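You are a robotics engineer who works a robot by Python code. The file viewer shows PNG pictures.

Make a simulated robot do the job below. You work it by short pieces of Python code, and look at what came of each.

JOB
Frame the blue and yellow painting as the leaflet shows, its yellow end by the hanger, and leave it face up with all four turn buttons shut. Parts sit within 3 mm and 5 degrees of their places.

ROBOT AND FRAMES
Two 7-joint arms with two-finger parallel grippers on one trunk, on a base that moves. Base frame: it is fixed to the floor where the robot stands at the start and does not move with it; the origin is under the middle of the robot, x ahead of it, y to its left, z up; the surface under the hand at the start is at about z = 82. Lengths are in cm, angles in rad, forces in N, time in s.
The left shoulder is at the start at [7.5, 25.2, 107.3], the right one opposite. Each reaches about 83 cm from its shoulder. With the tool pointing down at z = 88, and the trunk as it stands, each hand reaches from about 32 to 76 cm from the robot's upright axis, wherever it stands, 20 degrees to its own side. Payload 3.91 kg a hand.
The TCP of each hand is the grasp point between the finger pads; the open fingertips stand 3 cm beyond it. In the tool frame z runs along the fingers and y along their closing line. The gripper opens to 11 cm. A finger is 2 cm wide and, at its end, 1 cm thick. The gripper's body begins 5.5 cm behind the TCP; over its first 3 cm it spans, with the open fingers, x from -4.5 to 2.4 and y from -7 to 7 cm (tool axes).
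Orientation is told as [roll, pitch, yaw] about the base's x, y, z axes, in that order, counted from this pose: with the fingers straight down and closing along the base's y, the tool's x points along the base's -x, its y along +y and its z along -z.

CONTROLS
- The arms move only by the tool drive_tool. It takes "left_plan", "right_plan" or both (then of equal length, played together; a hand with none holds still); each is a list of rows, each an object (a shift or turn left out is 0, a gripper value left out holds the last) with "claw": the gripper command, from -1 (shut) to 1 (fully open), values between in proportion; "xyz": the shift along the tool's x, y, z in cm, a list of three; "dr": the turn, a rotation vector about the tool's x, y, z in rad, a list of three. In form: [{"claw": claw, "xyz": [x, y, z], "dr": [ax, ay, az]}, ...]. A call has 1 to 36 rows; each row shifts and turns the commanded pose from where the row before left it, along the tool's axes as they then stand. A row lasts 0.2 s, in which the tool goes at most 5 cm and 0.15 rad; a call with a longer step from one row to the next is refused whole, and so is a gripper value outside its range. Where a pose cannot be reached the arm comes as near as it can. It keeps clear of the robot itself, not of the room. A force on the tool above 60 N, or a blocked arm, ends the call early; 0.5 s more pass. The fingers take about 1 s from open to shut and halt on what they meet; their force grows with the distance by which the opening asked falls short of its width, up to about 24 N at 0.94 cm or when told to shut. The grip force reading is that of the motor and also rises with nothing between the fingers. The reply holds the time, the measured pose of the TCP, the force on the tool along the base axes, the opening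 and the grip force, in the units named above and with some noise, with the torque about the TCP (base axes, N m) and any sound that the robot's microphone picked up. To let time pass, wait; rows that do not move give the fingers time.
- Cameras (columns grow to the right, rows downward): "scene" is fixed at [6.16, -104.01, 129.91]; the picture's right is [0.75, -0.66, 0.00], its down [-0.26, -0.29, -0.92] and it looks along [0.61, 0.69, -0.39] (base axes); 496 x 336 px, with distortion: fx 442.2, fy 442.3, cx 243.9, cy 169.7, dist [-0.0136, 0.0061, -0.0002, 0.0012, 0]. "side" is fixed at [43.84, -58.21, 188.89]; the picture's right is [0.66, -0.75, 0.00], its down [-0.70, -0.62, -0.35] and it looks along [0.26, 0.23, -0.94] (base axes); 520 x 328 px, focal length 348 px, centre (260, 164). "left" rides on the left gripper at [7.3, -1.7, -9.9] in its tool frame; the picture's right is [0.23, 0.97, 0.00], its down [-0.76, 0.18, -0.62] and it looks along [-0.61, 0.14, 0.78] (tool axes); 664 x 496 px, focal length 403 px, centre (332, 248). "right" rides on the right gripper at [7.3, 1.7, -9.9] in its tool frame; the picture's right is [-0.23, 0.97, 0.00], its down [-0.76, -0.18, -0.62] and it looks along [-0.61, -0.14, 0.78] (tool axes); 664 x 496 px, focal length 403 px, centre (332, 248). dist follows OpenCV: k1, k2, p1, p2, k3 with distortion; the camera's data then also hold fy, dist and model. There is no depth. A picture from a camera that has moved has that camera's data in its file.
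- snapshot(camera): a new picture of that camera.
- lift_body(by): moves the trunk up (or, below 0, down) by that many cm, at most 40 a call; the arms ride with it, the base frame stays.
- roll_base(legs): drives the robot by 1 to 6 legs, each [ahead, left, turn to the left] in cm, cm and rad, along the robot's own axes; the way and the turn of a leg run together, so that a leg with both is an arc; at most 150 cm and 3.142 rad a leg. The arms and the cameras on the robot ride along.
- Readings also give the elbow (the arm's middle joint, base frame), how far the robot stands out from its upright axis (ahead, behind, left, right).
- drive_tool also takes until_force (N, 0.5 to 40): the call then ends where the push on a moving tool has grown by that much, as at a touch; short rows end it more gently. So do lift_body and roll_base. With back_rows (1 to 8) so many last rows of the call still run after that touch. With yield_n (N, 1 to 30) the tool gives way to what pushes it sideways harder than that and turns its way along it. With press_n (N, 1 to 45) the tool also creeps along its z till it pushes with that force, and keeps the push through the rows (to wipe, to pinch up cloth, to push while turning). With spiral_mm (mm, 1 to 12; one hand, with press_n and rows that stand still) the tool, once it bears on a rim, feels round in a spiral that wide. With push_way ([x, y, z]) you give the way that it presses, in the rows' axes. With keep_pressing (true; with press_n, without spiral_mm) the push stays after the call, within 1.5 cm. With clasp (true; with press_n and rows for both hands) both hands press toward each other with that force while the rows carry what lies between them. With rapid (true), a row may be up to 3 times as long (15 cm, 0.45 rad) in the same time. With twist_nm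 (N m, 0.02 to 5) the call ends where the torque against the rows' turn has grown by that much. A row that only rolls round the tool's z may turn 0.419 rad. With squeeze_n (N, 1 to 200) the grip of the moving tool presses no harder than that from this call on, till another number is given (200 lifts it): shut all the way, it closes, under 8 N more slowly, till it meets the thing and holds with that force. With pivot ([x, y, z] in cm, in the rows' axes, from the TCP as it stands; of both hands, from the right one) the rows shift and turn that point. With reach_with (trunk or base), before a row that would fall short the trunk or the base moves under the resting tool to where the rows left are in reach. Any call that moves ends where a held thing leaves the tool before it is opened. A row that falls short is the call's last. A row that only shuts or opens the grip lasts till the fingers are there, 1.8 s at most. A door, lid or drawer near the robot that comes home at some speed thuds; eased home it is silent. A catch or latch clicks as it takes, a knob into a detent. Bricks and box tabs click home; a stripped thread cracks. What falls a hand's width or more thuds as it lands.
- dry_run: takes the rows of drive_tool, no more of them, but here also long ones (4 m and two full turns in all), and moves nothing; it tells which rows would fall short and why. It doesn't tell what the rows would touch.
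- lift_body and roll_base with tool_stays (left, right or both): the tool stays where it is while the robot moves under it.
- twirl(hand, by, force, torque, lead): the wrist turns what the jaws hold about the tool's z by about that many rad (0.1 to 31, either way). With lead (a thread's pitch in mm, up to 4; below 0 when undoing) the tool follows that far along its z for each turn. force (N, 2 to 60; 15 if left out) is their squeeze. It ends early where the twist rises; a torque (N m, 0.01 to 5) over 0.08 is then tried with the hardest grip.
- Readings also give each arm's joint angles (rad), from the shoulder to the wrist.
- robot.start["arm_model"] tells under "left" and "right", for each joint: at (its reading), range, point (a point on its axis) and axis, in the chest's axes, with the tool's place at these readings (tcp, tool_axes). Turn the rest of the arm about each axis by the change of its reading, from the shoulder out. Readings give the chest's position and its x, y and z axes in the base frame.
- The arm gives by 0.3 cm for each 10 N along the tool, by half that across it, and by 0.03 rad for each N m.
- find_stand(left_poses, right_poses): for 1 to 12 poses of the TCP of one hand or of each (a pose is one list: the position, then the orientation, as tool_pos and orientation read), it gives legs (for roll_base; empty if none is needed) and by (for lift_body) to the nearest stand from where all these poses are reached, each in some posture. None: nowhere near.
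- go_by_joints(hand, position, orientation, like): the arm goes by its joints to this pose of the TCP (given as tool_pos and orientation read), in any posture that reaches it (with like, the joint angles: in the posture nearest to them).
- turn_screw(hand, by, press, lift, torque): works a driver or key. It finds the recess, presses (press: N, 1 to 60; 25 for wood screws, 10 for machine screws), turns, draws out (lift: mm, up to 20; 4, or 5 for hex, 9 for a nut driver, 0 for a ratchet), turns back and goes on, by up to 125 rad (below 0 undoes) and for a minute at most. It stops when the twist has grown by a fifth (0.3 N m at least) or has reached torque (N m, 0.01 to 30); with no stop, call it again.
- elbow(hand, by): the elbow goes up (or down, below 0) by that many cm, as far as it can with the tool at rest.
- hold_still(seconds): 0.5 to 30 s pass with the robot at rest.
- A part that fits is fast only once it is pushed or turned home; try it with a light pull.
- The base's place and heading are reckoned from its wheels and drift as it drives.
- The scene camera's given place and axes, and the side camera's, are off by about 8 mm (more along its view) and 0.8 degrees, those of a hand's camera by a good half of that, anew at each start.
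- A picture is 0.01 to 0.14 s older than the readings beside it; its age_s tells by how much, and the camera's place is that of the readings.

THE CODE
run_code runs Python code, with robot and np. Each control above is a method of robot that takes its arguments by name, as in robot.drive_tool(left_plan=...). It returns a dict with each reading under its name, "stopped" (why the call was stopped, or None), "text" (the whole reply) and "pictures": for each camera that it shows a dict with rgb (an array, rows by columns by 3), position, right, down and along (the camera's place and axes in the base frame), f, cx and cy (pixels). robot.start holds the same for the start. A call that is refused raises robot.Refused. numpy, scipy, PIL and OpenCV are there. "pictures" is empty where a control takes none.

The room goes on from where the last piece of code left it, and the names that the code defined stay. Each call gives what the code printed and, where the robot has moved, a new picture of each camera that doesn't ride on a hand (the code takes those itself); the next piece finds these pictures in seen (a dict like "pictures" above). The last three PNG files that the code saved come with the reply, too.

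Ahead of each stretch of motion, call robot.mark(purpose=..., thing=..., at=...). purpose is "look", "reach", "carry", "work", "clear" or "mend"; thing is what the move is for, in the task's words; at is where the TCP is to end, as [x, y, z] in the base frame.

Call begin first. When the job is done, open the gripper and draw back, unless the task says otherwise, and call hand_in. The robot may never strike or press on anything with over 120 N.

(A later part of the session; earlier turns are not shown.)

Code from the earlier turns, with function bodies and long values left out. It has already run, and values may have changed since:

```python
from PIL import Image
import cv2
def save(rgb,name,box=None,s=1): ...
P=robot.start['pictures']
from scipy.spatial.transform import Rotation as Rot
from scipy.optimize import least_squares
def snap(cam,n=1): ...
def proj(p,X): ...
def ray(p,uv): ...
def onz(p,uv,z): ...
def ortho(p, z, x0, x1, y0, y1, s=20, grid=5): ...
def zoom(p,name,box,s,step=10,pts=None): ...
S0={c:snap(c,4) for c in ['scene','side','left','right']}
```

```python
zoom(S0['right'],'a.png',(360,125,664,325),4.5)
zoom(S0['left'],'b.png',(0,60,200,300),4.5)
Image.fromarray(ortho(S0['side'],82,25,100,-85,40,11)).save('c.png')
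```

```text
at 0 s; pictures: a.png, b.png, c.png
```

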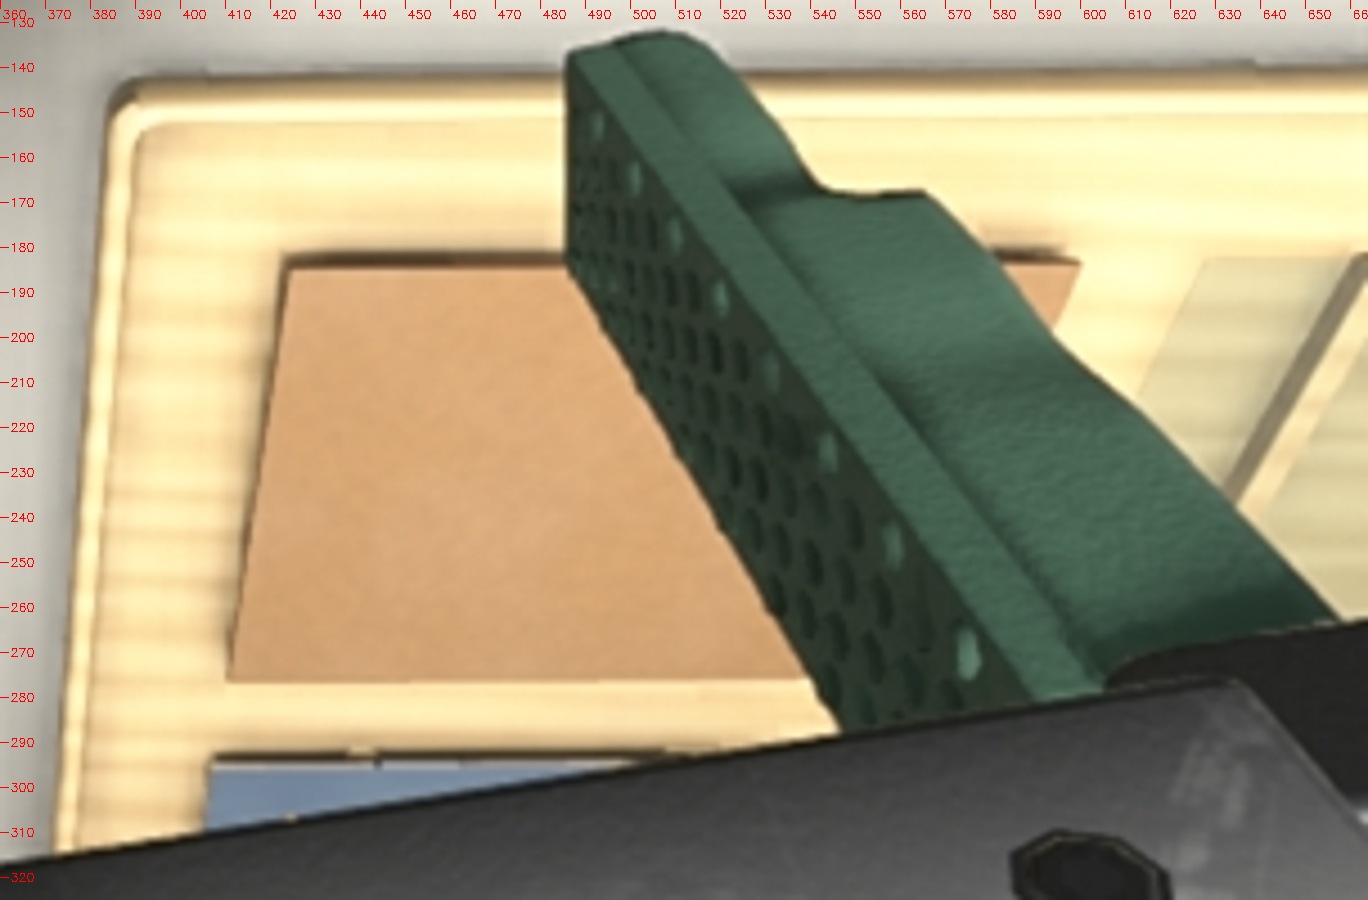

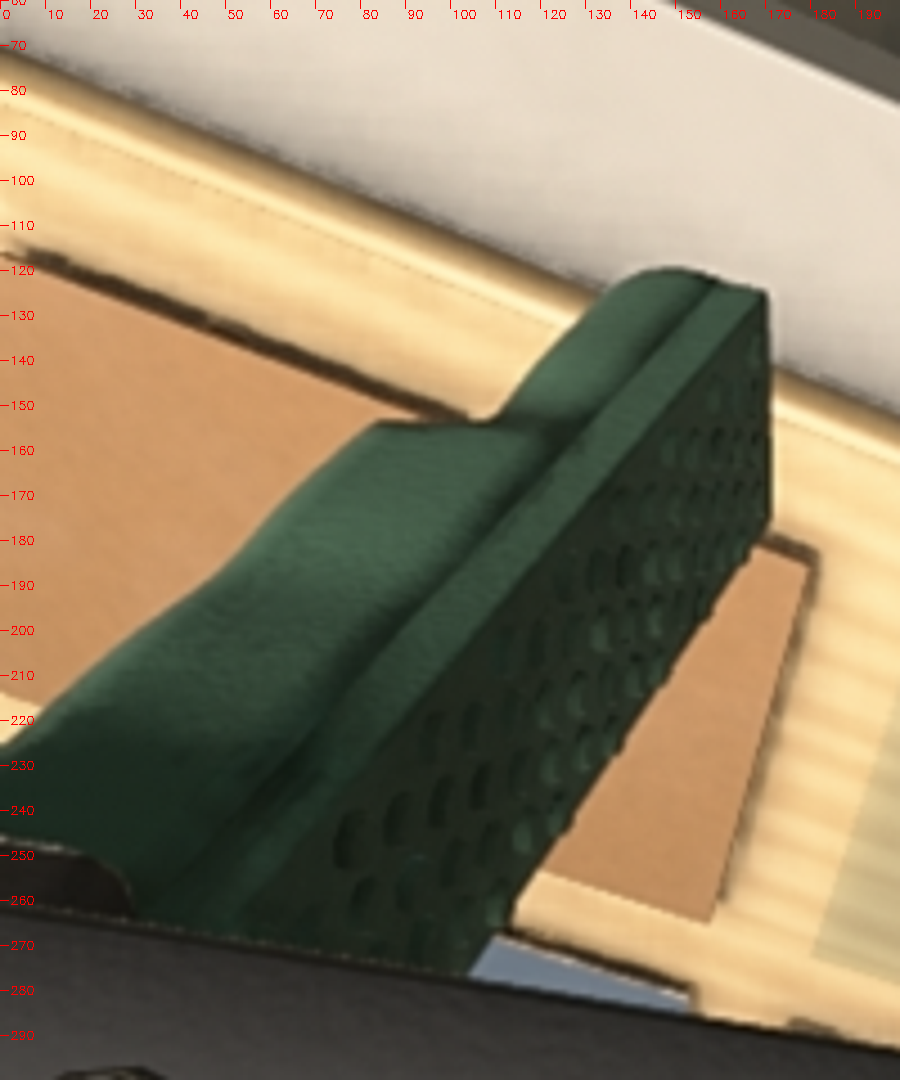

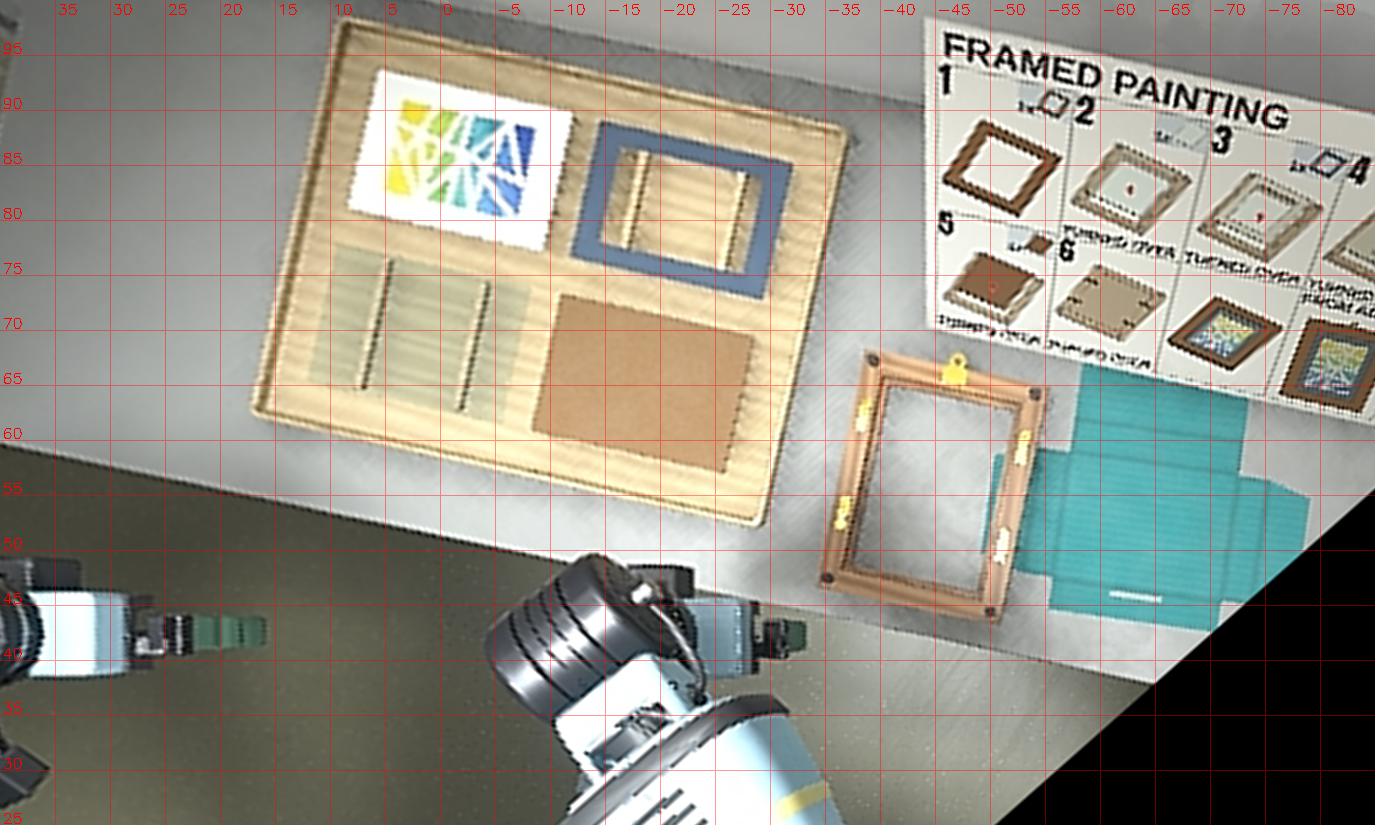

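```python
def px(o,s,d): return {k:(o[0]+v[0]/s,o[1]+v[1]/s) for k,v in d.items()}
OB={'scene':{},'side':{},'left':{},'right':{}}
OB['scene'].update(px((105,125),7,{'bNL':(336,373),'bFL':(641,305),'bFR':(855,475),'bNR':(515,556),'mNL':(725,290),'mFL':(990,236),'mFR':(1229,381),'mNR':(940,459),'pNL':(524,143),'pFL':(772,97),'pFR':(963,213),'pNR':(692,270),'gNL':(173,205),'gFL':(452,151),'gFR':(613,286),'gNR':(305,346)}))
OB['side'].update(px((130,45),7,{'bNL':(363,714),'bFL':(586,573),'bFR':(796,852),'bNR':(569,1007),'mNL':(648,535),'mFL':(857,403),'mFR':(1073,667),'mNR':(860,812),'pNL':(421,245),'pFL':(629,124),'pFR':(827,366),'pNR':(617,498),'gNL':(143,403),'gFL':(362,276),'gFR':(555,534),'gNR':(333,671)}))
OB['left'].update(px((100,160),4.5,{'gNR':(476,158),'gNL':(1121,406),'gFR':(361,505),'bNL':(360,117),'bFL':(261,473),'mNL':(238,548)}))
OB['right'].update(px((360,125),4.5,{'bNR':(289,268),'bFR':(227,682),'bNL':(1081,264),'gNR':(1205,259),'mNR':(210,769)}))
OB['scene'].update(px((150,195),9,{'fNL':(99,353),'fFR':(1324,421),'fNR':(424,735),'uNL':(101,402),'uNR':(426,794),'uFR':(1322,478),'kNL':(153,324),'kFL':(908,115),'kFR':(1263,380),'kNR':(438,655),'rNL':(213,366),'rFL':(897,172),'rFR':(1195,405)}))
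OB['side'].update(px((200,180),10,{'fNL':(75,510),'fFL':(648,90),'fFR':(984,518),'fNR':(400,972),'kNL':(114,510),'kFL':(645,129),'kFR':(939,510),'kNR':(402,923),'rNL':(160,520),'rFL':(636,178),'rFR':(892,503),'rNR':(410,880)}))
OB['right'].update(px((120,85),5,{'fNR':(67,126),'fNL':(1004,100),'fFL':(1039,993),'uNR':(93,100),'uNL':(1003,76),'kNR':(124,192),'kNL':(950,172),'kFL':(997,982),'kFR':(384,995),'rNR':(208,231),'rNL':(903,210),'rFL':(957,932),'rFR':(420,944),'lFL':(953,912),'lFR':(428,925),'oNR':(266,246),'oNL':(876,229),'oFL':(929,892),'oFR':(446,903)}))
def corner(c,a,L,W,z,k):
    sx=1 if k[0]=='F' else -1; sy=1 if k[1]=='L' else -1
    return np.array([c[0]+np.cos(a)*sx*L/2-np.sin(a)*sy*W/2,c[1]+np.sin(a)*sx*L/2+np.cos(a)*sy*W/2,z])
init=dict(L=17.8,W=12.7,bx=65,by=-19,ba=-.2,bz=83.5,mx=80,my=-22,ma=-.2,mz=83.5,px=85,py=-2,pa=-.2,pz=83.5,gx=69,gy=2,ga=-.2,gz=83.5,fx=56,fy=-45,fa=-.2,fz=84,uz=82,kz=85,lz=83,fL=22,fW=17,kL=20,kW=15,rL=18,rW=13,oL=17,oW=12)
names=list(init)
def model(m,k):
    t=k[0]
    if t in 'bmpg': return corner((m[t+'x'],m[t+'y']),m[t+'a'],m['W'],m['L'],m[t+'z'],k[1:])
    d={'f':('f','fz'),'u':('f','uz'),'k':('k','kz'),'r':('r','fz'),'l':('r','lz'),'o':('o','lz')}[t]
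    return corner((m['fx'],m['fy']),m['fa'],m[d[0]+'L'],m[d[0]+'W'],m[d[1]],k[1:])
def fix(p,c):
    q=dict(p); R=np.stack([p['right'],p['down'],p['along']],1)
    q['position']=p['position']+R@c[:3]; R2=R@Rot.from_rotvec(c[3:]).as_matrix()
    q['right'],q['down'],q['along']=R2.T; return q
cams=list(OB)
def res(v):
    m=dict(zip(names,v)); out=[]
    for i,c in enumerate(cams):
        cc=v[len(names)+6*i:][:6]; q=fix(S0[c],cc)
        for k,uv in OB[c].items(): out+=list((proj(q,model(m,k))-uv)/0.4)
        s=1 if c in('scene','side') else .55
        out+=list(cc[:3]/(np.array([.5,.5,.8])*s))+list(cc[3:]/(0.009*s))
    return np.array(out)
sol=least_squares(res,np.r_[list(init.values()),np.zeros(24)],loss='soft_l1')
M=dict(zip(names,sol.x)); sd=np.sqrt(np.diag(np.linalg.inv(sol.jac.T@sol.jac)))
for n,a,b in zip(names,sol.x,sd): print(n,round(a,3),round(b,3),end=' | ')
CAL={c:sol.x[len(names)+6*i:][:6] for i,c in enumerate(cams)}
print(); print({c:v.round(4) for c,v in CAL.items()}); print(np.sqrt(np.mean(sol.fun**2)))
for c in cams:
    q=fix(S0[c],CAL[c]); print(c,{k:tuple((proj(q,model(M,k))-uv).round(1)) for k,uv in OB[c].items() if np.abs(proj(q,model(M,k))-uv).max()>0.6})
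```

```text
L 17.742 0.129 | W 12.58 0.098 | bx 65.169 0.353 | by -19.292 0.247 | ba -0.219 0.004 | bz 83.314 0.405 | mx 80.782 0.44 | my -22.775 0.273 | ma -0.215 0.005 | mz 83.173 0.416 | px 85.144 0.496 | py -2.994 0.339 | pa -0.217 0.006 | pz 83.33 0.443 | gx 69.593 0.396 | gy 0.744 0.304 | ga -0.221 0.004 | gz 83.293 0.413 | fx 55.924 0.302 | fy -45.271 0.276 | fa -0.202 0.004 | fz 83.276 0.391 | uz 81.93 0.399 | kz 84.048 0.389 | lz 82.545 0.399 | fL 21.727 0.16 | fW 16.746 0.126 | kL 19.808 0.148 | kW 14.736 0.113 | rL 17.813 0.136 | rW 12.832 0.101 | oL 16.486 0.13 | oW 11.609 0.11 | 
{'scene': array([0.1136, 0.0193, 0.7226, 0.0105, 0.0156, 0.009 ]), 'side': array([ 0.2462, -0.0042,  0.1441, -0.0009,  0.0019, -0.0014]), 'left': array([ 0.0969, -0.0178,  0.0906,  0.0003,  0.0001,  0.0007]), 'right': array([-9.010e-02, -1.120e-02, -4.026e-01,  3.000e-04,  5.200e-03,
        1.000e-03])}
0.649109160678397
scene {'mNL': (np.float64(-0.7), np.float64(0.4)), 'mFR': (np.float64(0.9), np.float64(0.2)), 'rFL': (np.float64(-0.7), np.float64(-0.3))}
side {}
left {}
right {'rNR': (np.float64(-0.1), np.float64(-0.6)), 'lFL': (np.float64(0.8), np.float64(0.1)), 'oNR': (np.float64(-0.8), np.float64(-0.1))}
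at 0 s; pictures: none, as the robot has not moved
```

```python
Q={c:fix(S0[c],CAL[c]) for c in cams}
A=-0.218; U=np.array([np.cos(A),np.sin(A),0]); V=np.array([-np.sin(A),np.cos(A),0]); Z=np.array([0,0,1.])
def T(u,v,z): return u*U+v*V+z*Z
def toT(X): X=np.asarray(X); return np.stack([X@U,X@V,X[...,2]],-1)
def tri(obs):
    Am=np.zeros((3,3)); b=np.zeros(3)
    for p,uv in obs:
        d=ray(p,uv); Pm=np.eye(3)-np.outer(d,d); Am+=Pm; b+=Pm@p['position']
    return np.linalg.solve(Am,b)
np.set_printoptions(precision=3,suppress=True,linewidth=160)
print('leaflet TL',toT(tri([(Q['scene'],(270+338/5,85+43/5)),(Q['side'],(275+362/6,125+60/6))])))
print('leaflet BL',toT(tri([(Q['scene'],(150+1133/9,195+200/9)),(Q['side'],(200+825/10,180+158/10))])))
for uv in [(0,78),(300,73),(660,63)]: print('edge',toT(onz(Q['right'],uv,81.93)))
print('edge',toT(onz(Q['left'],(614,268),81.93)))
print('tray NR',toT(tri([(Q['scene'],(105+450/7,125+640/7)),(Q['side'],(130+548/7,45+1130/7)),(Q['right'],(360+115/4.5,125+105/4.5))])))
print('tray NL',toT(tri([(Q['scene'],(105+55/7,125+187/7)),(Q['side'],(130+35/7,45+385/7)),(Q['left'],(100+1326/4.5,160+358/4.5))])))
print('tray FL',toT(tri([(Q['scene'],(105+808/7,125+54/7)),(Q['side'],(130+642/7,45+32/7))])))
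for t in 'gmpb': print(t,toT([M[t+'x'],M[t+'y'],M[t+'z']]))
print('frame',toT([M['fx'],M['fy'],M['fz']]))
for uv in [(629,223),(657,234),(509,533),(533,541),(950,349),(978,359)]: print('slat',toT(onz(Q['left'],(100+uv[0]/4.5,160+uv[1]/4.5),83.08)))
zoom(S0['left'],'a.png',(228,196,328,256),13)
zoom(S0['scene'],'b.png',(125,140,200,180),18)
zoom(S0['right'],'c.png',(604,170,664,250),13)
```

```text
leaflet TL [ 93.644 -28.234 108.195]
leaflet BL [ 78.518 -28.346  82.262]
edge [ 51.206 -52.165  81.93 ]
edge [ 51.02  -25.691  81.93 ]
edge [50.471  5.561 81.93 ]
edge [50.103 57.782 81.93 ]
tray NR [ 57.608 -17.79   83.233]
tray NL [57.589 28.651 83.546]
tray FL [93.83  28.409 83.75 ]
g [67.785 15.778 83.293]
m [83.796 -4.765 83.173]
p [83.777 15.491 83.33 ]
b [67.799 -4.741 83.314]
frame [ 64.392 -32.104  83.276]
slat [61.792 10.873 83.08 ]
slat [61.803 11.613 83.08 ]
slat [73.545 10.999 83.08 ]
slat [73.552 11.711 83.08 ]
slat [61.922 19.772 83.08 ]
slat [61.903 20.581 83.08 ]
at 0 s; pictures: a.png, b.png, c.png
```

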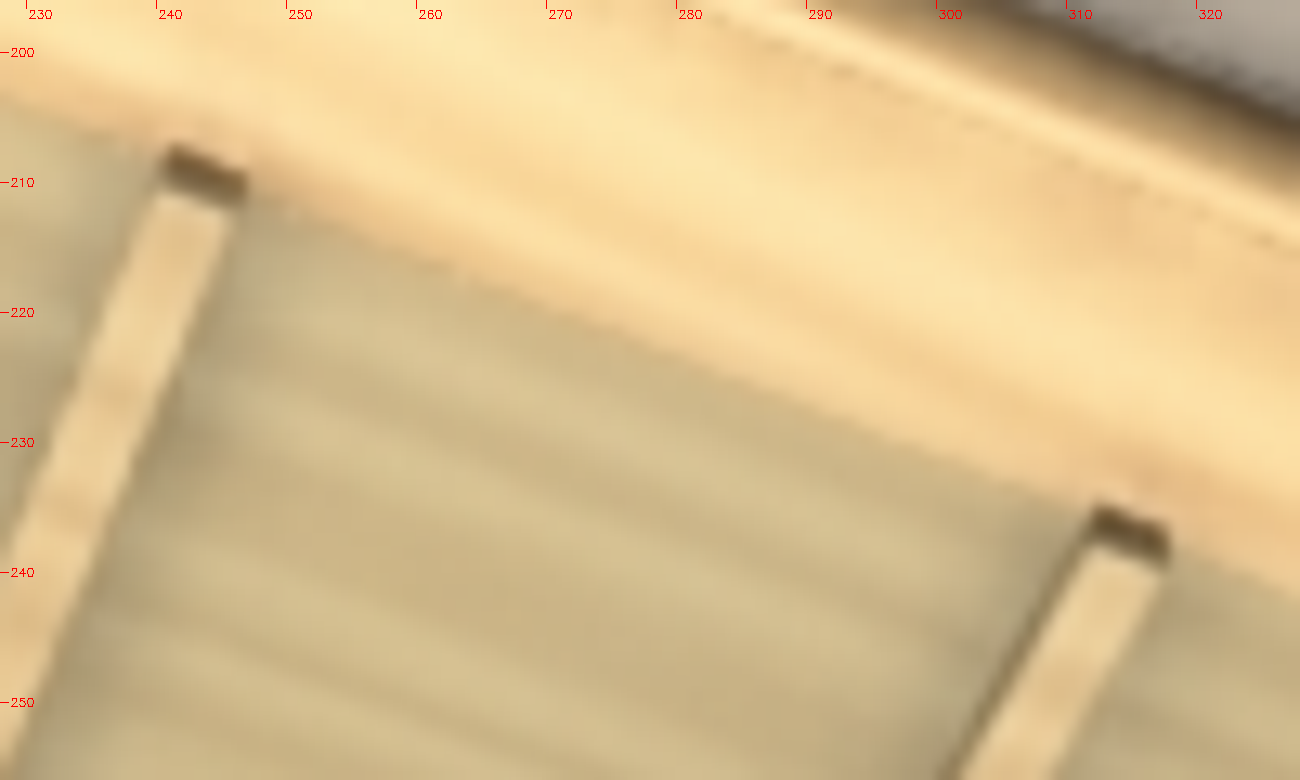

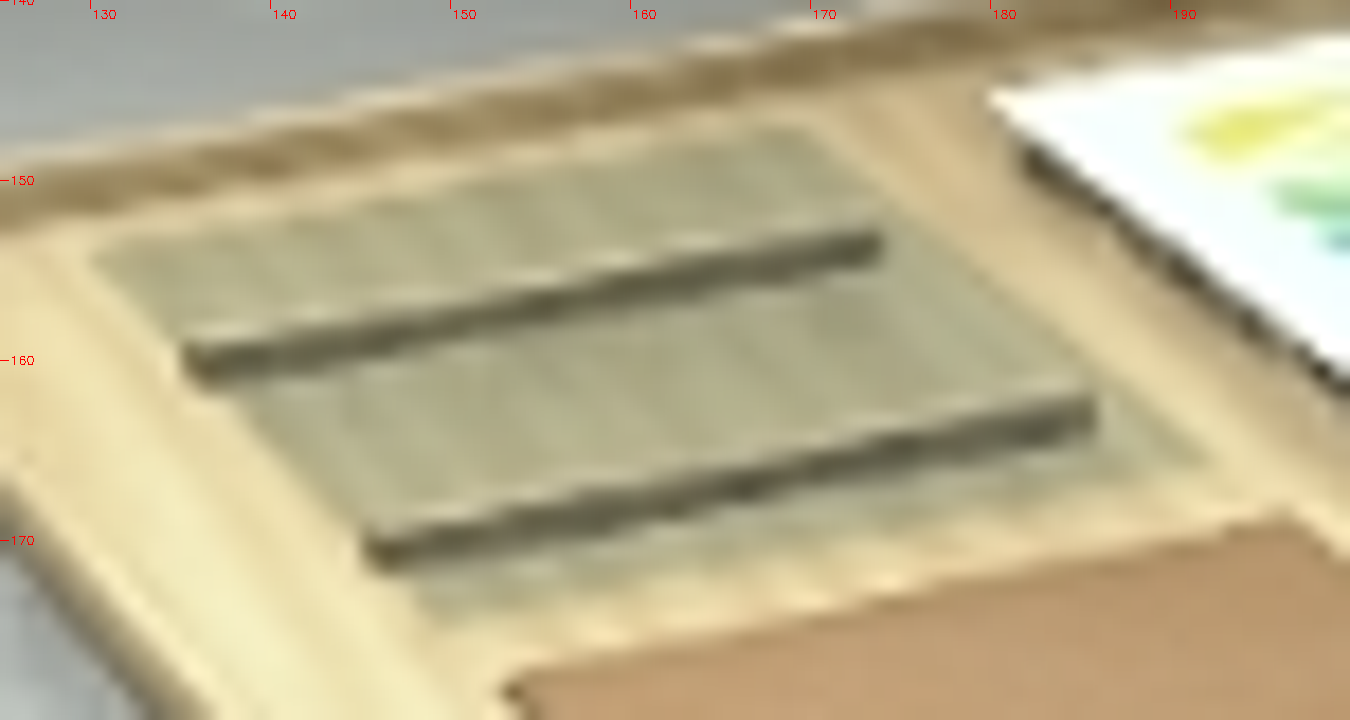

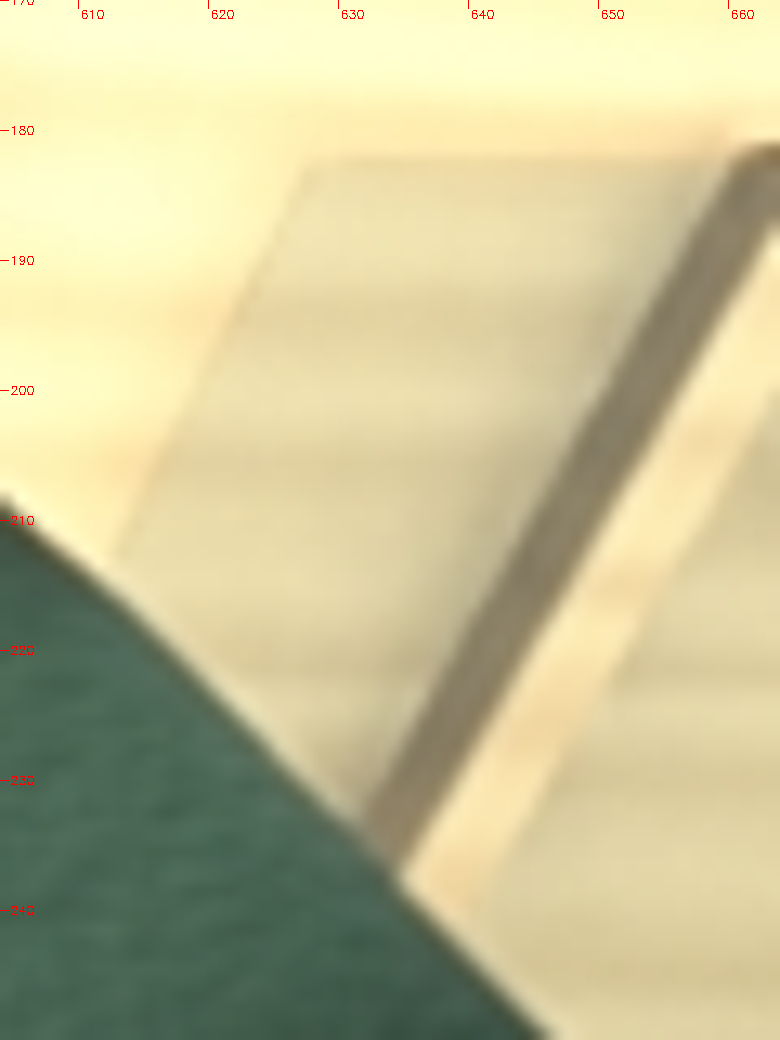

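```python
AM=robot.start['arm_model']
R0=np.diag([-1.,1,-1])
def o2R(o): return Rot.from_euler('xyz',o).as_matrix()@R0
def R2o(R): return Rot.from_matrix(R@R0).as_euler('xyz')
def rv(v): return Rot.from_rotvec(v).as_matrix()
def rax(a,t):
    K=np.array([[0,-a[2],a[1]],[a[2],0,-a[0]],[-a[1],a[0],0]]); return np.eye(3)+np.sin(t)*K+(1-np.cos(t))*K@K
KM={h:dict(at=np.array(AM[h]['at']),rg=np.array(AM[h]['range']),pt=np.array(AM[h]['point']),ax=np.array([np.array(a)/np.linalg.norm(a) for a in AM[h]['axis']]),tcp=np.array(AM[h]['tcp']),R=np.array(AM[h]['tool_axes']).T) for h in AM}
def fk(h,q):
    k=KM[h]; R=np.eye(3); t=np.zeros(3); P=[];Ax=[]
    for i in range(7):
        P.append(R@k['pt'][i]+t); Ax.append(R@k['ax'][i])
        Ri=rax(k['ax'][i],q[i]-k['at'][i]); t=t+R@(k['pt'][i]-Ri@k['pt'][i]); R=R@Ri
    return R@k['tcp']+t,R@k['R'],np.array(P),np.array(Ax)
CH0=(np.array(robot.start['chest position']),np.array(robot.start['chest axes']).T)
for h in AM:
    p,R,PP,_=fk(h,robot.start[h+'_joint angles']); print(CH0[1]@p+CH0[0],R2o(CH0[1]@R),CH0[1]@PP[3]+CH0[0])
def ik(h,p,R,q,ch,it=60,center=0.0):
    p=ch[1].T@(p-ch[0]); R=ch[1].T@R; q=np.array(q,float); rg=KM[h]['rg']; mid=rg.mean(1); hw=(rg[:,1]-rg[:,0])/2
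    for i in range(it):
        a,B,PP,Ax=fk(h,q); e=np.r_[(p-a)/30,Rot.from_matrix(R@B.T).as_rotvec()]
        if np.linalg.norm(e)<1e-4 and (center==0 or i>it-8): break
        J=np.r_[np.cross(Ax,a-PP).T/30,Ax.T]; Ji=J.T@np.linalg.inv(J@J.T+1e-3*np.eye(6)); dq=Ji@e
        if center and i<it-8: dq-=(np.eye(7)-Ji@J)@(center*((q-mid)/hw)**7)
        n=np.abs(dq).max()
        if n>.4: dq*=.4/n
        q=np.clip(q+dq,rg[:,0],rg[:,1])
    return q,np.linalg.norm(e),np.minimum(q-rg[:,0],rg[:,1]-q).min(),ch[1]@PP[3]+ch[0]
def chest(u,v,hd):
    Rz=rv([0,0,A+hd]); return (T(u,v,0)+Rz@np.array([5.84,0.16,108.45]),Rz@CH0[1])
def edgeR(az,th,up):
    # fingers point along azimuth az (table frame, from +u to the left), th below level; tool y up (+1) or down (-1)
    d=np.cos(az)*U+np.sin(az)*V; z=np.cos(th)*d-np.sin(th)*Z; y=up*(np.sin(th)*d+np.cos(th)*Z); return np.stack([np.cross(y,z),y,z],1)
def downR(az,lean=0,roll=0):
    return rv([0,0,A+az])@rv([roll,0,0])@rv([0,-lean,0])@R0
D=np.radians
rng=np.random.default_rng(0)
def best(h,p,R,ch,n=8):
    out=[]
    for i in range(n):
        q0=KM[h]['at'] if i==0 else rng.uniform(KM[h]['rg'][:,0],KM[h]['rg'][:,1])
        q,e,m,el=ik(h,p,R,q0,ch,center=.15)
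        if e<3e-3: out.append((round(m,2),q.round(2),toT(el).round(0),i))
    return out
import time; t0=time.time()
ch=chest(15,3,0)
for up in (1,-1):
  for n,p,R in [('glass',T(67.8,7.3,85.5),edgeR(D(90),D(40),up)),('paint',T(83.8,7,85.5),edgeR(D(90),D(40),up)),('back',T(67.8,-13.2,85.5),edgeR(D(90),D(40),up)),('ins',T(57,-32,90),edgeR(0,D(25),up)),('ins2',T(55,-32,86),edgeR(0,D(45),up))]:
    o=best('right',p,R,ch); print(up,n,o[0] if o else None, '|', max(o,key=lambda x:x[0]) if o else None)
print(time.time()-t0)
def pose(p,R): return [float(x) for x in np.r_[p,R2o(R)]]
print(robot.find_stand(right_poses=[pose(T(83.8,7,85.5),edgeR(D(90),D(40),1)),pose(T(57,-32,90),edgeR(0,D(25),-1))],left_poses=[pose(T(83.8,23.5,86),downR(0,D(30)))])['text'])
```

```text
[ 42.957   3.435 111.946] [-0.001 -0.001  0.002] [ 38.077  31.478 118.977]
[ 42.524 -32.753 109.025] [-0.     0.001  0.001] [ 16.773 -49.732 128.107]
1 glass (np.float64(0.61), array([ 1.34,  0.21, -0.74,  1.62, -1.87,  1.35, -2.22]), array([ 47., -27.,  86.]), 5) | (np.float64(0.8), array([ 1.6 ,  0.4 , -1.14,  1.62, -1.6 ,  1.02, -2.16]), array([ 51., -32.,  93.]), 7)
1 paint (np.float64(0.12), array([ 1.88, -0.03, -1.16,  0.46, -1.22,  1.2 , -2.88]), array([ 55., -18., 100.]), 1) | (np.float64(0.12), array([ 1.88, -0.03, -1.16,  0.46, -1.22,  1.2 , -2.88]), array([ 55., -18., 100.]), 1)
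1 back (np.float64(0.21), array([-0.94,  2.24,  1.17,  1.71,  2.48, -0.75,  0.26]), array([ 45., -46., 108.]), 0) | (np.float64(0.57), array([ 1.23,  0.66, -0.54,  1.71,  1.63, -1.44,  0.65]), array([ 42., -41.,  88.]), 4)
1 ins None | None
1 ins2 None | None
-1 glass (np.float64(0.85), array([ 2.02,  0.45, -1.72,  1.62, -1.15,  0.62,  0.87]), array([ 54., -34., 104.]), 7) | (np.float64(0.85), array([ 2.02,  0.45, -1.72,  1.62, -1.15,  0.62,  0.87]), array([ 54., -34., 104.]), 7)
-1 paint (np.float64(0.39), array([ 2.01, -0.01, -1.78,  0.46, -0.55,  1.09,  0.16]), array([ 56., -19., 103.]), 3) | (np.float64(0.39), array([ 2.01, -0.01, -1.78,  0.46, -0.55,  1.09,  0.16]), array([ 56., -19., 103.]), 3)
-1 back (np.float64(0.67), array([ 2.15,  0.91, -1.9 ,  1.71, -0.72,  0.77,  0.3 ]), array([ 45., -47., 107.]), 3) | (np.float64(0.67), array([ 2.15,  0.91, -1.9 ,  1.71, -0.72,  0.77,  0.3 ]), array([ 45., -47., 107.]), 3)
-1 ins None | None
-1 ins2 None | None
1.7957744598388672
legs: [[22.5, 15.0, 0.0], [0.0, 0.0, -0.262]]
by: -20.0
at 0 s; pictures: scene, side
```

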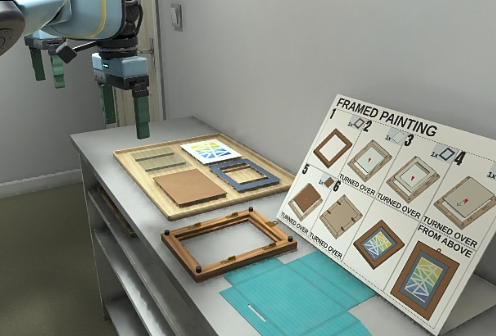

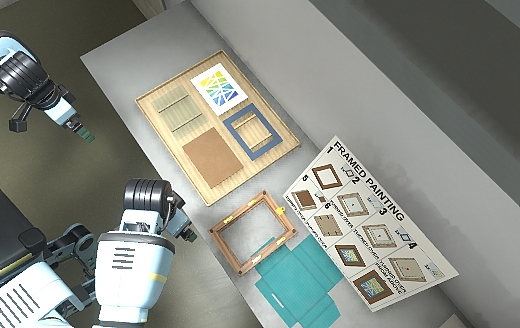

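```python
seeds=[np.array([2.02,0.45,-1.72,1.62,-1.15,0.62,0.87]),np.array([2.02,0.45,-1.72,1.62,-1.15,0.62,-2.27]),np.array([2.02,0.45,-1.72,1.62,2,-0.62,0.87]),KM['right']['at'],np.array([.5,.8,-.8,2.2,0,-.8,1.5]),np.array([.5,.8,-.8,2.2,0,-.8,-1.5])]
def bm(h,p,R,ch):
    b=(-1,None,None)
    for s in seeds:
        q,e,m,el=ik(h,p,R,s,ch,it=40,center=.15); el=toT(el)
        if e<3e-3 and m>b[0] and (el[2]>94 or el[0]<40): b=(m,q,el)
    return b
PS=[('glass',T(67.8,7.3,85.5),edgeR(D(90),D(40),-1)),('paint',T(83.8,7,85.5),edgeR(D(90),D(40),-1)),('ins-',T(57,-32,90),edgeR(0,D(25),-1)),('ins+',T(57,-32,90),edgeR(0,D(25),1)),('ins2-',T(53,-32,86),edgeR(0,D(45),-1)),('ins2+',T(53,-32,86),edgeR(0,D(45),1))]
t0=time.time()
for hd in (0.218,0,-0.25):
  for u in (0,5,10,14):
    for v in (-8,0,8,16):
        ch=chest(u,v,hd); shl=ch[0]+ch[1]@np.array([2,25.2,0])
        print(hd,u,v,[round(float(bm('right',p,R,ch)[0]),2) for n,p,R in PS],'Ldist',[round(np.linalg.norm(T(*x)-shl),1) for x in [(67.8,23.7,85),(83.8,23.5,85),(83.8,3,85)]])
print(time.time()-t0)
```

```text
0.218 0 -8 [0.63, -1.0, 0.1, 0.1, 0.08, 0.08] Ldist [np.float64(69.8), np.float64(85.1), np.float64(86.3)]
0.218 0 0 [0.86, -1.0, 0.15, 0.15, 0.13, 0.13] Ldist [np.float64(69.7), np.float64(85.0), np.float64(88.1)]
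0.218 0 8 [1.05, -1.0, 0.27, 0.27, 0.25, 0.25] Ldist [np.float64(70.4), np.float64(85.6), np.float64(90.5)]
0.218 0 16 [0.99, -1.0, 0.45, 0.45, 0.43, 0.43] Ldist [np.float64(72.1), np.float64(87.0), np.float64(93.6)]
0.218 5 -8 [0.76, -1.0, -1.0, -1.0, -1.0, -1.0] Ldist [np.float64(65.1), np.float64(80.3), np.float64(81.6)]
0.218 5 0 [0.98, -1.0, 0.0, 0.0, -1.0, -1.0] Ldist [np.float64(65.0), np.float64(80.2), np.float64(83.5)]
0.218 5 8 [1.04, -1.0, 0.13, 0.13, 0.11, 0.11] Ldist [np.float64(65.8), np.float64(80.9), np.float64(86.0)]
0.218 5 16 [1.01, -1.0, 0.32, 0.32, 0.31, 0.31] Ldist [np.float64(67.5), np.float64(82.3), np.float64(89.3)]
0.218 10 -8 [0.84, -1.0, -1.0, -1.0, -1.0, -1.0] Ldist [np.float64(60.5), np.float64(75.5), np.float64(76.9)]
0.218 10 0 [0.9, 0.43, -1.0, -1.0, -1.0, -1.0] Ldist [np.float64(60.3), np.float64(75.4), np.float64(78.9)]
0.218 10 8 [0.81, 0.66, 0.01, 0.01, -1.0, -1.0] Ldist [np.float64(61.2), np.float64(76.1), np.float64(81.6)]
0.218 10 16 [0.78, 0.71, 0.22, 0.22, 0.2, 0.2] Ldist [np.float64(63.1), np.float64(77.7), np.float64(85.0)]
0.218 14 -8 [0.88, 0.56, -1.0, -1.0, -1.0, -1.0] Ldist [np.float64(56.8), np.float64(71.7), np.float64(73.2)]
0.218 14 0 [0.73, 0.81, -1.0, -1.0, -1.0, -1.0] Ldist [np.float64(56.6), np.float64(71.6), np.float64(75.2)]
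0.218 14 8 [0.64, 1.0, -1.0, -1.0, -1.0, -1.0] Ldist [np.float64(57.5), np.float64(72.3), np.float64(78.1)]
0.218 14 16 [0.61, 0.93, 0.15, 0.15, 0.13, 0.13] Ldist [np.float64(59.6), np.float64(74.0), np.float64(81.6)]
0 0 -8 [-1.0, -1.0, 0.28, 0.28, 0.26, 0.26] Ldist [np.float64(64.6), np.float64(79.7), np.float64(80.8)]
0 0 0 [0.35, -1.0, 0.31, 0.31, 0.29, 0.29] Ldist [np.float64(64.3), np.float64(79.5), np.float64(82.6)]
0 0 8 [0.6, -1.0, 0.4, 0.4, 0.38, 0.38] Ldist [np.float64(65.0), np.float64(80.1), np.float64(85.1)]
0 0 16 [0.76, -1.0, 0.55, 0.55, 0.53, 0.53] Ldist [np.float64(66.7), np.float64(81.5), np.float64(88.3)]
0 5 -8 [0.33, -1.0, 0.11, 0.11, 0.09, 0.09] Ldist [np.float64(60.0), np.float64(74.9), np.float64(76.1)]
0 5 0 [0.58, -1.0, 0.14, 0.14, 0.12, 0.12] Ldist [np.float64(59.6), np.float64(74.7), np.float64(78.0)]
0 5 8 [0.78, -1.0, 0.24, 0.24, 0.22, 0.22] Ldist [np.float64(60.4), np.float64(75.3), np.float64(80.6)]
0 5 16 [0.95, -1.0, 0.4, 0.4, 0.38, 0.38] Ldist [np.float64(62.2), np.float64(76.8), np.float64(84.0)]
0 10 -8 [0.47, -1.0, -1.0, -1.0, -1.0, -1.0] Ldist [np.float64(55.4), np.float64(70.2), np.float64(71.4)]
0 10 0 [0.7, -1.0, -1.0, -1.0, -1.0, -1.0] Ldist [np.float64(55.0), np.float64(70.0), np.float64(73.4)]
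0 10 8 [0.9, -1.0, 0.1, 0.1, 0.08, 0.08] Ldist [np.float64(55.9), np.float64(70.6), np.float64(76.2)]
0 10 16 [1.03, -1.0, 0.27, 0.27, 0.25, 0.25] Ldist [np.float64(57.8), np.float64(72.2), np.float64(79.8)]
0 14 -8 [0.54, -1.0, -1.0, -1.0, -1.0, -1.0] Ldist [np.float64(51.8), np.float64(66.4), np.float64(67.7)]
0 14 0 [0.77, -1.0, -1.0, -1.0, -1.0, -1.0] Ldist [np.float64(51.4), np.float64(66.2), np.float64(69.8)]
0 14 8 [0.88, 0.42, -1.0, -1.0, -1.0, -1.0] Ldist [np.float64(52.3), np.float64(66.9), np.float64(72.8)]
0 14 16 [0.84, 0.55, 0.18, 0.18, 0.16, 0.16] Ldist [np.float64(54.3), np.float64(68.5), np.float64(76.5)]
-0.25 0 -8 [-1.0, -1.0, 0.52, 0.52, 0.5, 0.45] Ldist [np.float64(59.3), np.float64(74.2), np.float64(74.6)]
-0.25 0 0 [-1.0, -1.0, 0.53, 0.53, 0.51, 0.51] Ldist [np.float64(58.7), np.float64(73.7), np.float64(76.3)]
-0.25 0 8 [-1.0, -1.0, 0.61, 0.61, 0.59, 0.59] Ldist [np.float64(59.1), np.float64(74.1), np.float64(78.7)]
-0.25 0 16 [-1.0, -1.0, 0.75, 0.75, 0.73, 0.73] Ldist [np.float64(60.6), np.float64(75.3), np.float64(81.9)]
-0.25 5 -8 [-1.0, -1.0, 0.33, 0.33, 0.31, 0.31] Ldist [np.float64(54.8), np.float64(69.5), np.float64(69.9)]
-0.25 5 0 [-1.0, -1.0, 0.35, 0.35, 0.33, 0.33] Ldist [np.float64(54.1), np.float64(69.0), np.float64(71.7)]
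-0.25 5 8 [0.23, -1.0, 0.43, 0.43, 0.41, 0.41] Ldist [np.float64(54.5), np.float64(69.3), np.float64(74.3)]
-0.25 5 16 [0.42, -1.0, 0.58, 0.58, 0.56, 0.56] Ldist [np.float64(56.1), np.float64(70.6), np.float64(77.7)]
-0.25 10 -8 [-1.0, -1.0, 0.16, 0.16, 0.14, 0.14] Ldist [np.float64(50.4), np.float64(64.8), np.float64(65.3)]
-0.25 10 0 [0.26, -1.0, 0.18, 0.18, 0.16, 0.16] Ldist [np.float64(49.6), np.float64(64.3), np.float64(67.2)]
-0.25 10 8 [0.47, -1.0, 0.27, 0.27, 0.25, 0.25] Ldist [np.float64(50.1), np.float64(64.7), np.float64(70.0)]
-0.25 10 16 [0.64, -1.0, 0.42, 0.42, 0.4, 0.4] Ldist [np.float64(51.8), np.float64(66.0), np.float64(73.5)]
-0.25 14 -8 [0.14, -1.0, 0.03, 0.03, 0.01, 0.01] Ldist [np.float64(46.9), np.float64(61.2), np.float64(61.6)]
-0.25 14 0 [0.37, -1.0, 0.05, 0.05, 0.03, 0.03] Ldist [np.float64(46.0), np.float64(60.5), np.float64(63.6)]
-0.25 14 8 [0.58, -1.0, 0.15, 0.15, 0.13, 0.13] Ldist [np.float64(46.6), np.float64(60.9), np.float64(66.6)]
-0.25 14 16 [0.75, -1.0, 0.31, 0.31, 0.29, 0.29] Ldist [np.float64(48.4), np.float64(62.4), np.float64(70.3)]
22.74733567237854
at 0 s; pictures: none, as the robot has not moved
```

```python
from scipy.spatial.transform import Slerp
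def interp(p0,R0_,p1,R1,dl=3,da=.12):
    w=Rot.from_matrix(R1@R0_.T).as_rotvec(); n=max(1,int(np.ceil(max(np.linalg.norm(p1-p0)/dl,np.linalg.norm(w)/da))))
    return [(p0+(p1-p0)*i/n,rv(w*i/n)@R0_) for i in range(1,n+1)]
def sim(h,q,ch,way):
    p,R,_,_=fk(h,q); p=ch[1]@p+ch[0]; R=ch[1]@R
    for n,p1,R1 in way:
        mm=9;ee=0
        for a,B in interp(p,R,p1,R1):
            q,e,m,el=ik(h,a,B,q,ch,it=14,center=.08); mm=min(mm,m); ee=max(ee,e)
        p,R=p1,R1; print('  ',n,q.round(2),'min',round(mm,2),'err',round(ee,3),'elbow',toT(el).round(0))
    return q
ch=chest(13,15,.08)
way=[('pre',T(67.8,3,95),edgeR(D(90),D(40),-1)),('glass',T(67.8,7.3,85.5),edgeR(D(90),D(40),-1)),('up',T(67.8,7.3,96),edgeR(D(90),D(25),-1)),('ins',T(55,-32,91),edgeR(0,D(25),-1)),('ins2',T(53,-32,86),edgeR(0,D(48),-1)),('out',T(51,-32,92),edgeR(0,D(48),-1)),
 ('paint',T(83.8,7,85.5),edgeR(D(90),D(40),-1)),('up',T(80,3,100),edgeR(D(90),D(25),-1)),('half',T(68,-15,104),edgeR(D(45),D(25),-1)@rv([0,0,-np.pi/2])),('ins',T(55,-32,91),edgeR(0,D(25),1)),('ins2',T(53,-32,86),edgeR(0,D(48),1)),('back',T(67.8,-13.2,85.5),edgeR(D(90),D(40),1))]
print('start branch'); sim('right',KM['right']['at'],ch,way)
print('other'); q,_,_,_=ik('right',way[0][1],way[0][2],seeds[0],ch); sim('right',q,ch,way)
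print(edgeR(D(90),D(40),-1)[:,0]@U)
```

```text
start branch
   pre [-0.86  2.18  1.35  1.76  2.35 -0.86 -2.57] min 0.29 err 0.0 elbow [ 46. -33. 110.]
   glass [-1.03  2.31  1.29  1.72  2.29 -0.66 -2.63] min 0.12 err 0.0 elbow [ 49. -30. 106.]
   up [-1.06  2.21  1.53  1.76  2.51 -0.73 -2.72] min 0.09 err 0.0 elbow [ 47. -32. 106.]
   ins [-0.43  0.79  0.98  2.41  0.86 -0.68 -1.21] min 0.09 err 0.0 elbow [  8. -36.  94.]
   ins2 [-0.49  0.93  1.    2.37  1.02 -1.   -1.2 ] min 0.11 err 0.0 elbow [ 10. -39.  97.]
   out [-0.46  0.9   1.23  2.44  1.2  -1.2  -1.25] min 0.07 err 0.0 elbow [ 10. -38.  97.]
   paint [-1.15  2.57  1.53  0.79  2.42 -1.13 -2.98] min 0.0 err 0.349 elbow [ 53. -23. 103.]
   up [-1.1   2.46  1.76  1.1   2.51 -1.18 -2.84] min 0.0 err 0.238 elbow [ 52. -26. 106.]
   half [-1.03  1.6   1.73  2.06  1.93 -0.59 -3.  ] min 0.0 err 0.454 elbow [ 29. -42. 108.]
   ins [-1.15  1.    1.44  2.42 -0.06 -0.34 -3.  ] min 0.0 err 1.067 elbow [  9. -40. 109.]
   ins2 [-1.15  0.77  1.69  2.48  0.12 -0.12 -3.  ] min 0.0 err 1.075 elbow [  3. -36. 111.]
   back [-1.06  1.95  1.33  1.56 -0.66  1.05 -3.  ] min 0.0 err 1.135 elbow [ 40. -38. 106.]
other
   pre [ 2.12  0.97 -1.57  1.76 -0.92  0.94  0.66] min 0.75 err 0.0 elbow [ 46. -33. 107.]
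   glass [ 1.94  0.85 -1.6   1.72 -1.04  0.77  0.62] min 0.75 err 0.0 elbow [ 48. -30. 103.]
   up [ 1.91  0.92 -1.39  1.76 -0.8   0.8   0.54] min 0.75 err 0.0 elbow [ 47. -32. 103.]
   ins [ 2.43  2.24 -2.06  2.41 -2.47  0.51  2.23] min 0.09 err 0.0 elbow [  8. -38. 101.]
   ins2 [ 2.19  2.09 -1.89  2.37 -2.16  0.76  2.15] min 0.1 err 0.0 elbow [ 11. -41. 106.]
   out [ 2.14  2.18 -1.63  2.44 -1.92  0.87  2.03] min 0.07 err 0.0 elbow [  8. -40. 107.]
   paint [ 1.89  0.39 -1.36  0.71 -0.95  1.22  0.2 ] min 0.08 err 0.0 elbow [ 54. -17. 101.]
   up [ 1.95  0.67 -1.21  1.1  -0.78  1.23  0.37] min 0.78 err 0.0 elbow [ 52. -25. 104.]
   half [ 1.82  1.54 -1.12  2.06 -1.22  0.6  -0.31] min 0.45 err 0.0 elbow [ 29. -42. 108.]
   ins [ 2.17  2.17 -1.93  2.41 -2.72  0.42 -0.57] min 0.1 err 0.0 elbow [  9. -40. 106.]
   ins2 [ 1.88  2.05 -1.7   2.37 -2.22  0.63 -0.85] min 0.1 err 0.0 elbow [ 13. -41. 110.]
   back [ 1.71  1.19 -1.31  1.56 -0.86  1.16 -2.95] min 0.05 err 0.0 elbow [ 39. -38. 102.]
0.9999999999999997
at 0 s; pictures: none, as the robot has not moved
```

```python
ST=dict(robot.start)
def tool(h,s=None):
    s=s or ST; return np.array(s[h+'_tool_pos'],float),o2R(s[h+'_orientation'])
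for h,obs in [('right',[(486,137.2),(486,184.5),(191.4,199),(211,237)]),('left',[(479,192.5),(459.5,232),(170.2,124.8),(171.5,175.5)])]:
    p,R=tool(h); print(h,(S0[h]['position']-p)@R,(P[h]['position']-p)@R)
    for X,o in zip([(1,5.5,3),(-1,5.5,3),(1,-5.5,3),(-1,-5.5,3)],obs):
        d=ray(S0[h],o)@R; c=(S0[h]['position']-p)@R
        print(h,X,proj(S0[h],p+R@X),proj(Q[h],p+R@X),o,c+d*(X[1]-c[1])/d[1])
p,R=tool('right'); c=(S0['right']['position']-p)@R
for o in [(567,55),(612,42),(665,30),(710,47),(815,183),(722,190),(925,190),(1060,345),(1335,615),(1105,685),(1035,697)]:
    d=ray(S0['right'],(360+o[0]/4.5,125+o[1]/4.5))@R; print(o,c+d*(1-c[0])/d[0],c+d*(.7-c[0])/d[0])
q1=np.array([2.12,.97,-1.57,1.76,-.92,.94,.66]); q0=KM['right']['at']
for s in np.linspace(0,1,9):
    a,B,PP,_=fk('right',q0+(q1-q0)*s); print(toT(ch[1]@a+ch[0]).round(1),toT(ch[1]@B[:,2]).round(2),toT(ch[1]@PP[3]+ch[0]).round(0))
```

```text
right [ 7.378  1.597 -9.947] [ 7.378  1.597 -9.947]
right (1, 5.5, 3) [490.056 131.248] [485.55  135.194] (486, 137.2) [0.588 5.5   3.452]
right (-1, 5.5, 3) [489.477 182.815] [485.203 184.975] (486, 184.5) [-1.318  5.5    3.425]
right (1, -5.5, 3) [186.062 195.688] [189.834 197.537] (191.4, 199) [ 0.699 -5.5    3.243]
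right (-1, -5.5, 3) [208.26  237.438] [211.151 238.209] (211, 237) [-1.144 -5.5    3.216]
left [ 7.264 -1.796 -9.719] [ 7.264 -1.796 -9.719]
left (1, 5.5, 3) [487.643 197.43 ] [485.875 197.638] (479, 192.5) [0.762 5.5   3.74 ]
left (-1, 5.5, 3) [464.37  239.629] [462.636 240.077] (459.5, 232) [-1.09  5.5   3.63]
left (1, -5.5, 3) [179.657 131.597] [175.542 131.596] (170.2, 124.8) [ 1.622 -5.5    2.051]
left (-1, -5.5, 3) [179.8   183.833] [176.056 184.177] (171.5, 175.5) [-0.152 -5.5    2.093]
(567, 55) [1.    5.263 2.639] [0.7   5.435 3.23 ]
(612, 42) [1.    5.597 2.693] [0.7   5.785 3.288]
(665, 30) [1.    5.973 2.706] [0.7   6.179 3.302]
(710, 47) [1.    6.149 2.307] [0.7   6.363 2.884]
(815, 183) [1.    6.07  0.268] [0.7   6.28  0.748]
(722, 190) [1.    5.563 0.398] [0.7   5.749 0.885]
(925, 190) [ 1.     6.579 -0.05 ] [0.7   6.813 0.416]
(1060, 345) [ 1.     6.514 -1.775] [ 0.7    6.746 -1.391]
(1335, 615) [ 1.     6.572 -3.982] [ 0.7    6.805 -3.702]
(1105, 685) [ 1.     5.549 -4.176] [ 0.7    5.735 -3.905]
(1035, 697) [ 1.     5.262 -4.183] [ 0.7    5.435 -3.911]
[ 58.2 -14.1 109. ] [-0. -0. -1.] [ 34. -33. 128.]
[ 65.6 -24.3 110.5] [ 0.47 -0.04 -0.88] [ 29. -37. 125.]
[ 70.1 -32.8 112.2] [ 0.78 -0.1  -0.61] [ 26. -40. 120.]
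[ 73.2 -36.4 112.9] [ 0.95 -0.08 -0.3 ] [ 25. -42. 114.]
[ 75.9 -33.4 112.6] [ 0.99  0.1  -0.03] [ 27. -42. 109.]
[ 77.2 -24.2 111.4] [0.9  0.42 0.13] [ 31. -42. 105.]
[ 75.7 -11.8 108.5] [0.64 0.77 0.1 ] [ 36. -40. 104.]
[ 71.6  -1.1 102.7] [ 0.27  0.94 -0.19] [ 41. -37. 104.]
[68.   2.8 95.1] [ 0.01  0.77 -0.64] [ 46. -33. 107.]
at 0 s; pictures: none, as the robot has not moved
```

```python
def upd(r,show=True):
    for k,v in r.items():
        if k!='pictures': ST[k]=v
    if show:
        print('t',ST['t'],'stopped:',r.get('stopped'))
        for h in('left','right'):
            print(' ',h,'T',toT(ST[h+'_tool_pos']).round(2),'o',ST[h+'_orientation'],'F',ST[h+'_contact_force'],'M',ST[h+'_moment'],'gap',ST[h+'_finger_gap'],'grip',ST[h+'_grip_force'],'q',np.round(ST[h+'_joint angles'],2))
    return r
def mark(purpose,thing,at): robot.mark(purpose=purpose,thing=thing,at=[round(float(x),1) for x in at])
mark('reach','glass',T(67.8,7.3,85.5))
r=upd(robot.roll_base(legs=[[15.2,13.1,-0.137]]))
print(r['text'])
S1={c:snap(c,3) for c in cams}
save(S1['left']['rgb'],'a.png',None,2); save(S1['right']['rgb'],'b.png',None,2)
```

```text
t 2.2 stopped: None
  left T [ 55.84  22.4  111.82] o [-0.002, -0.001, -0.134] F [0.9, -0.9, -0.9] M [-0.04, 0.01, -0.01] gap 11.01 grip 0.0 q [ 2.45  0.28 -1.25  1.65 -1.2   1.93 -1.64]
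  right T [ 58.56 -13.64 108.91] o [0.0, 0.001, -0.135] F [-0.8, -0.1, -0.3] M [-0.04, -0.01, -0.01] gap 10.98 grip 0.0 q [ 0.23  2.26  0.61  1.93  2.25 -1.51  0.66]
t: 2.2
left_tool_pos: [59.36, 9.79, 111.82]
left_orientation: [-0.002, -0.001, -0.134]
left_contact_force: [0.9, -0.9, -0.9]
left_moment: [-0.04, 0.01, -0.01]
left_finger_gap: 11.01
left_grip_force: 0.0
left_joint angles: [2.454, 0.276, -1.25, 1.651, -1.196, 1.934, -1.642]
left_elbow: [58.41, 38.0, 118.97]
right_tool_pos: [54.22, -25.98, 108.91]
right_orientation: [0.0, 0.001, -0.135]
right_contact_force: [-0.8, -0.1, -0.3]
right_moment: [-0.04, -0.01, -0.01]
right_finger_gap: 10.98
right_grip_force: 0.0
right_joint angles: [0.234, 2.265, 0.606, 1.929, 2.248, -1.508, 0.658]
right_elbow: [26.46, -39.05, 128.09]
trunk travel left (down, up): [-33.6, 17.8]
robot x, y, heading: [16.2, 12.33, -0.135]
stands out: [48.2, 30.9, 38.3, 57.8]
chest position: [22.04, 11.4, 108.28]
chest axes: [[0.844, -0.1143, -0.5241], [0.134, 0.991, -0.0004], [0.5194, -0.0699, 0.8517]]
at 2 s; pictures: scene, side, a.png, b.png
```

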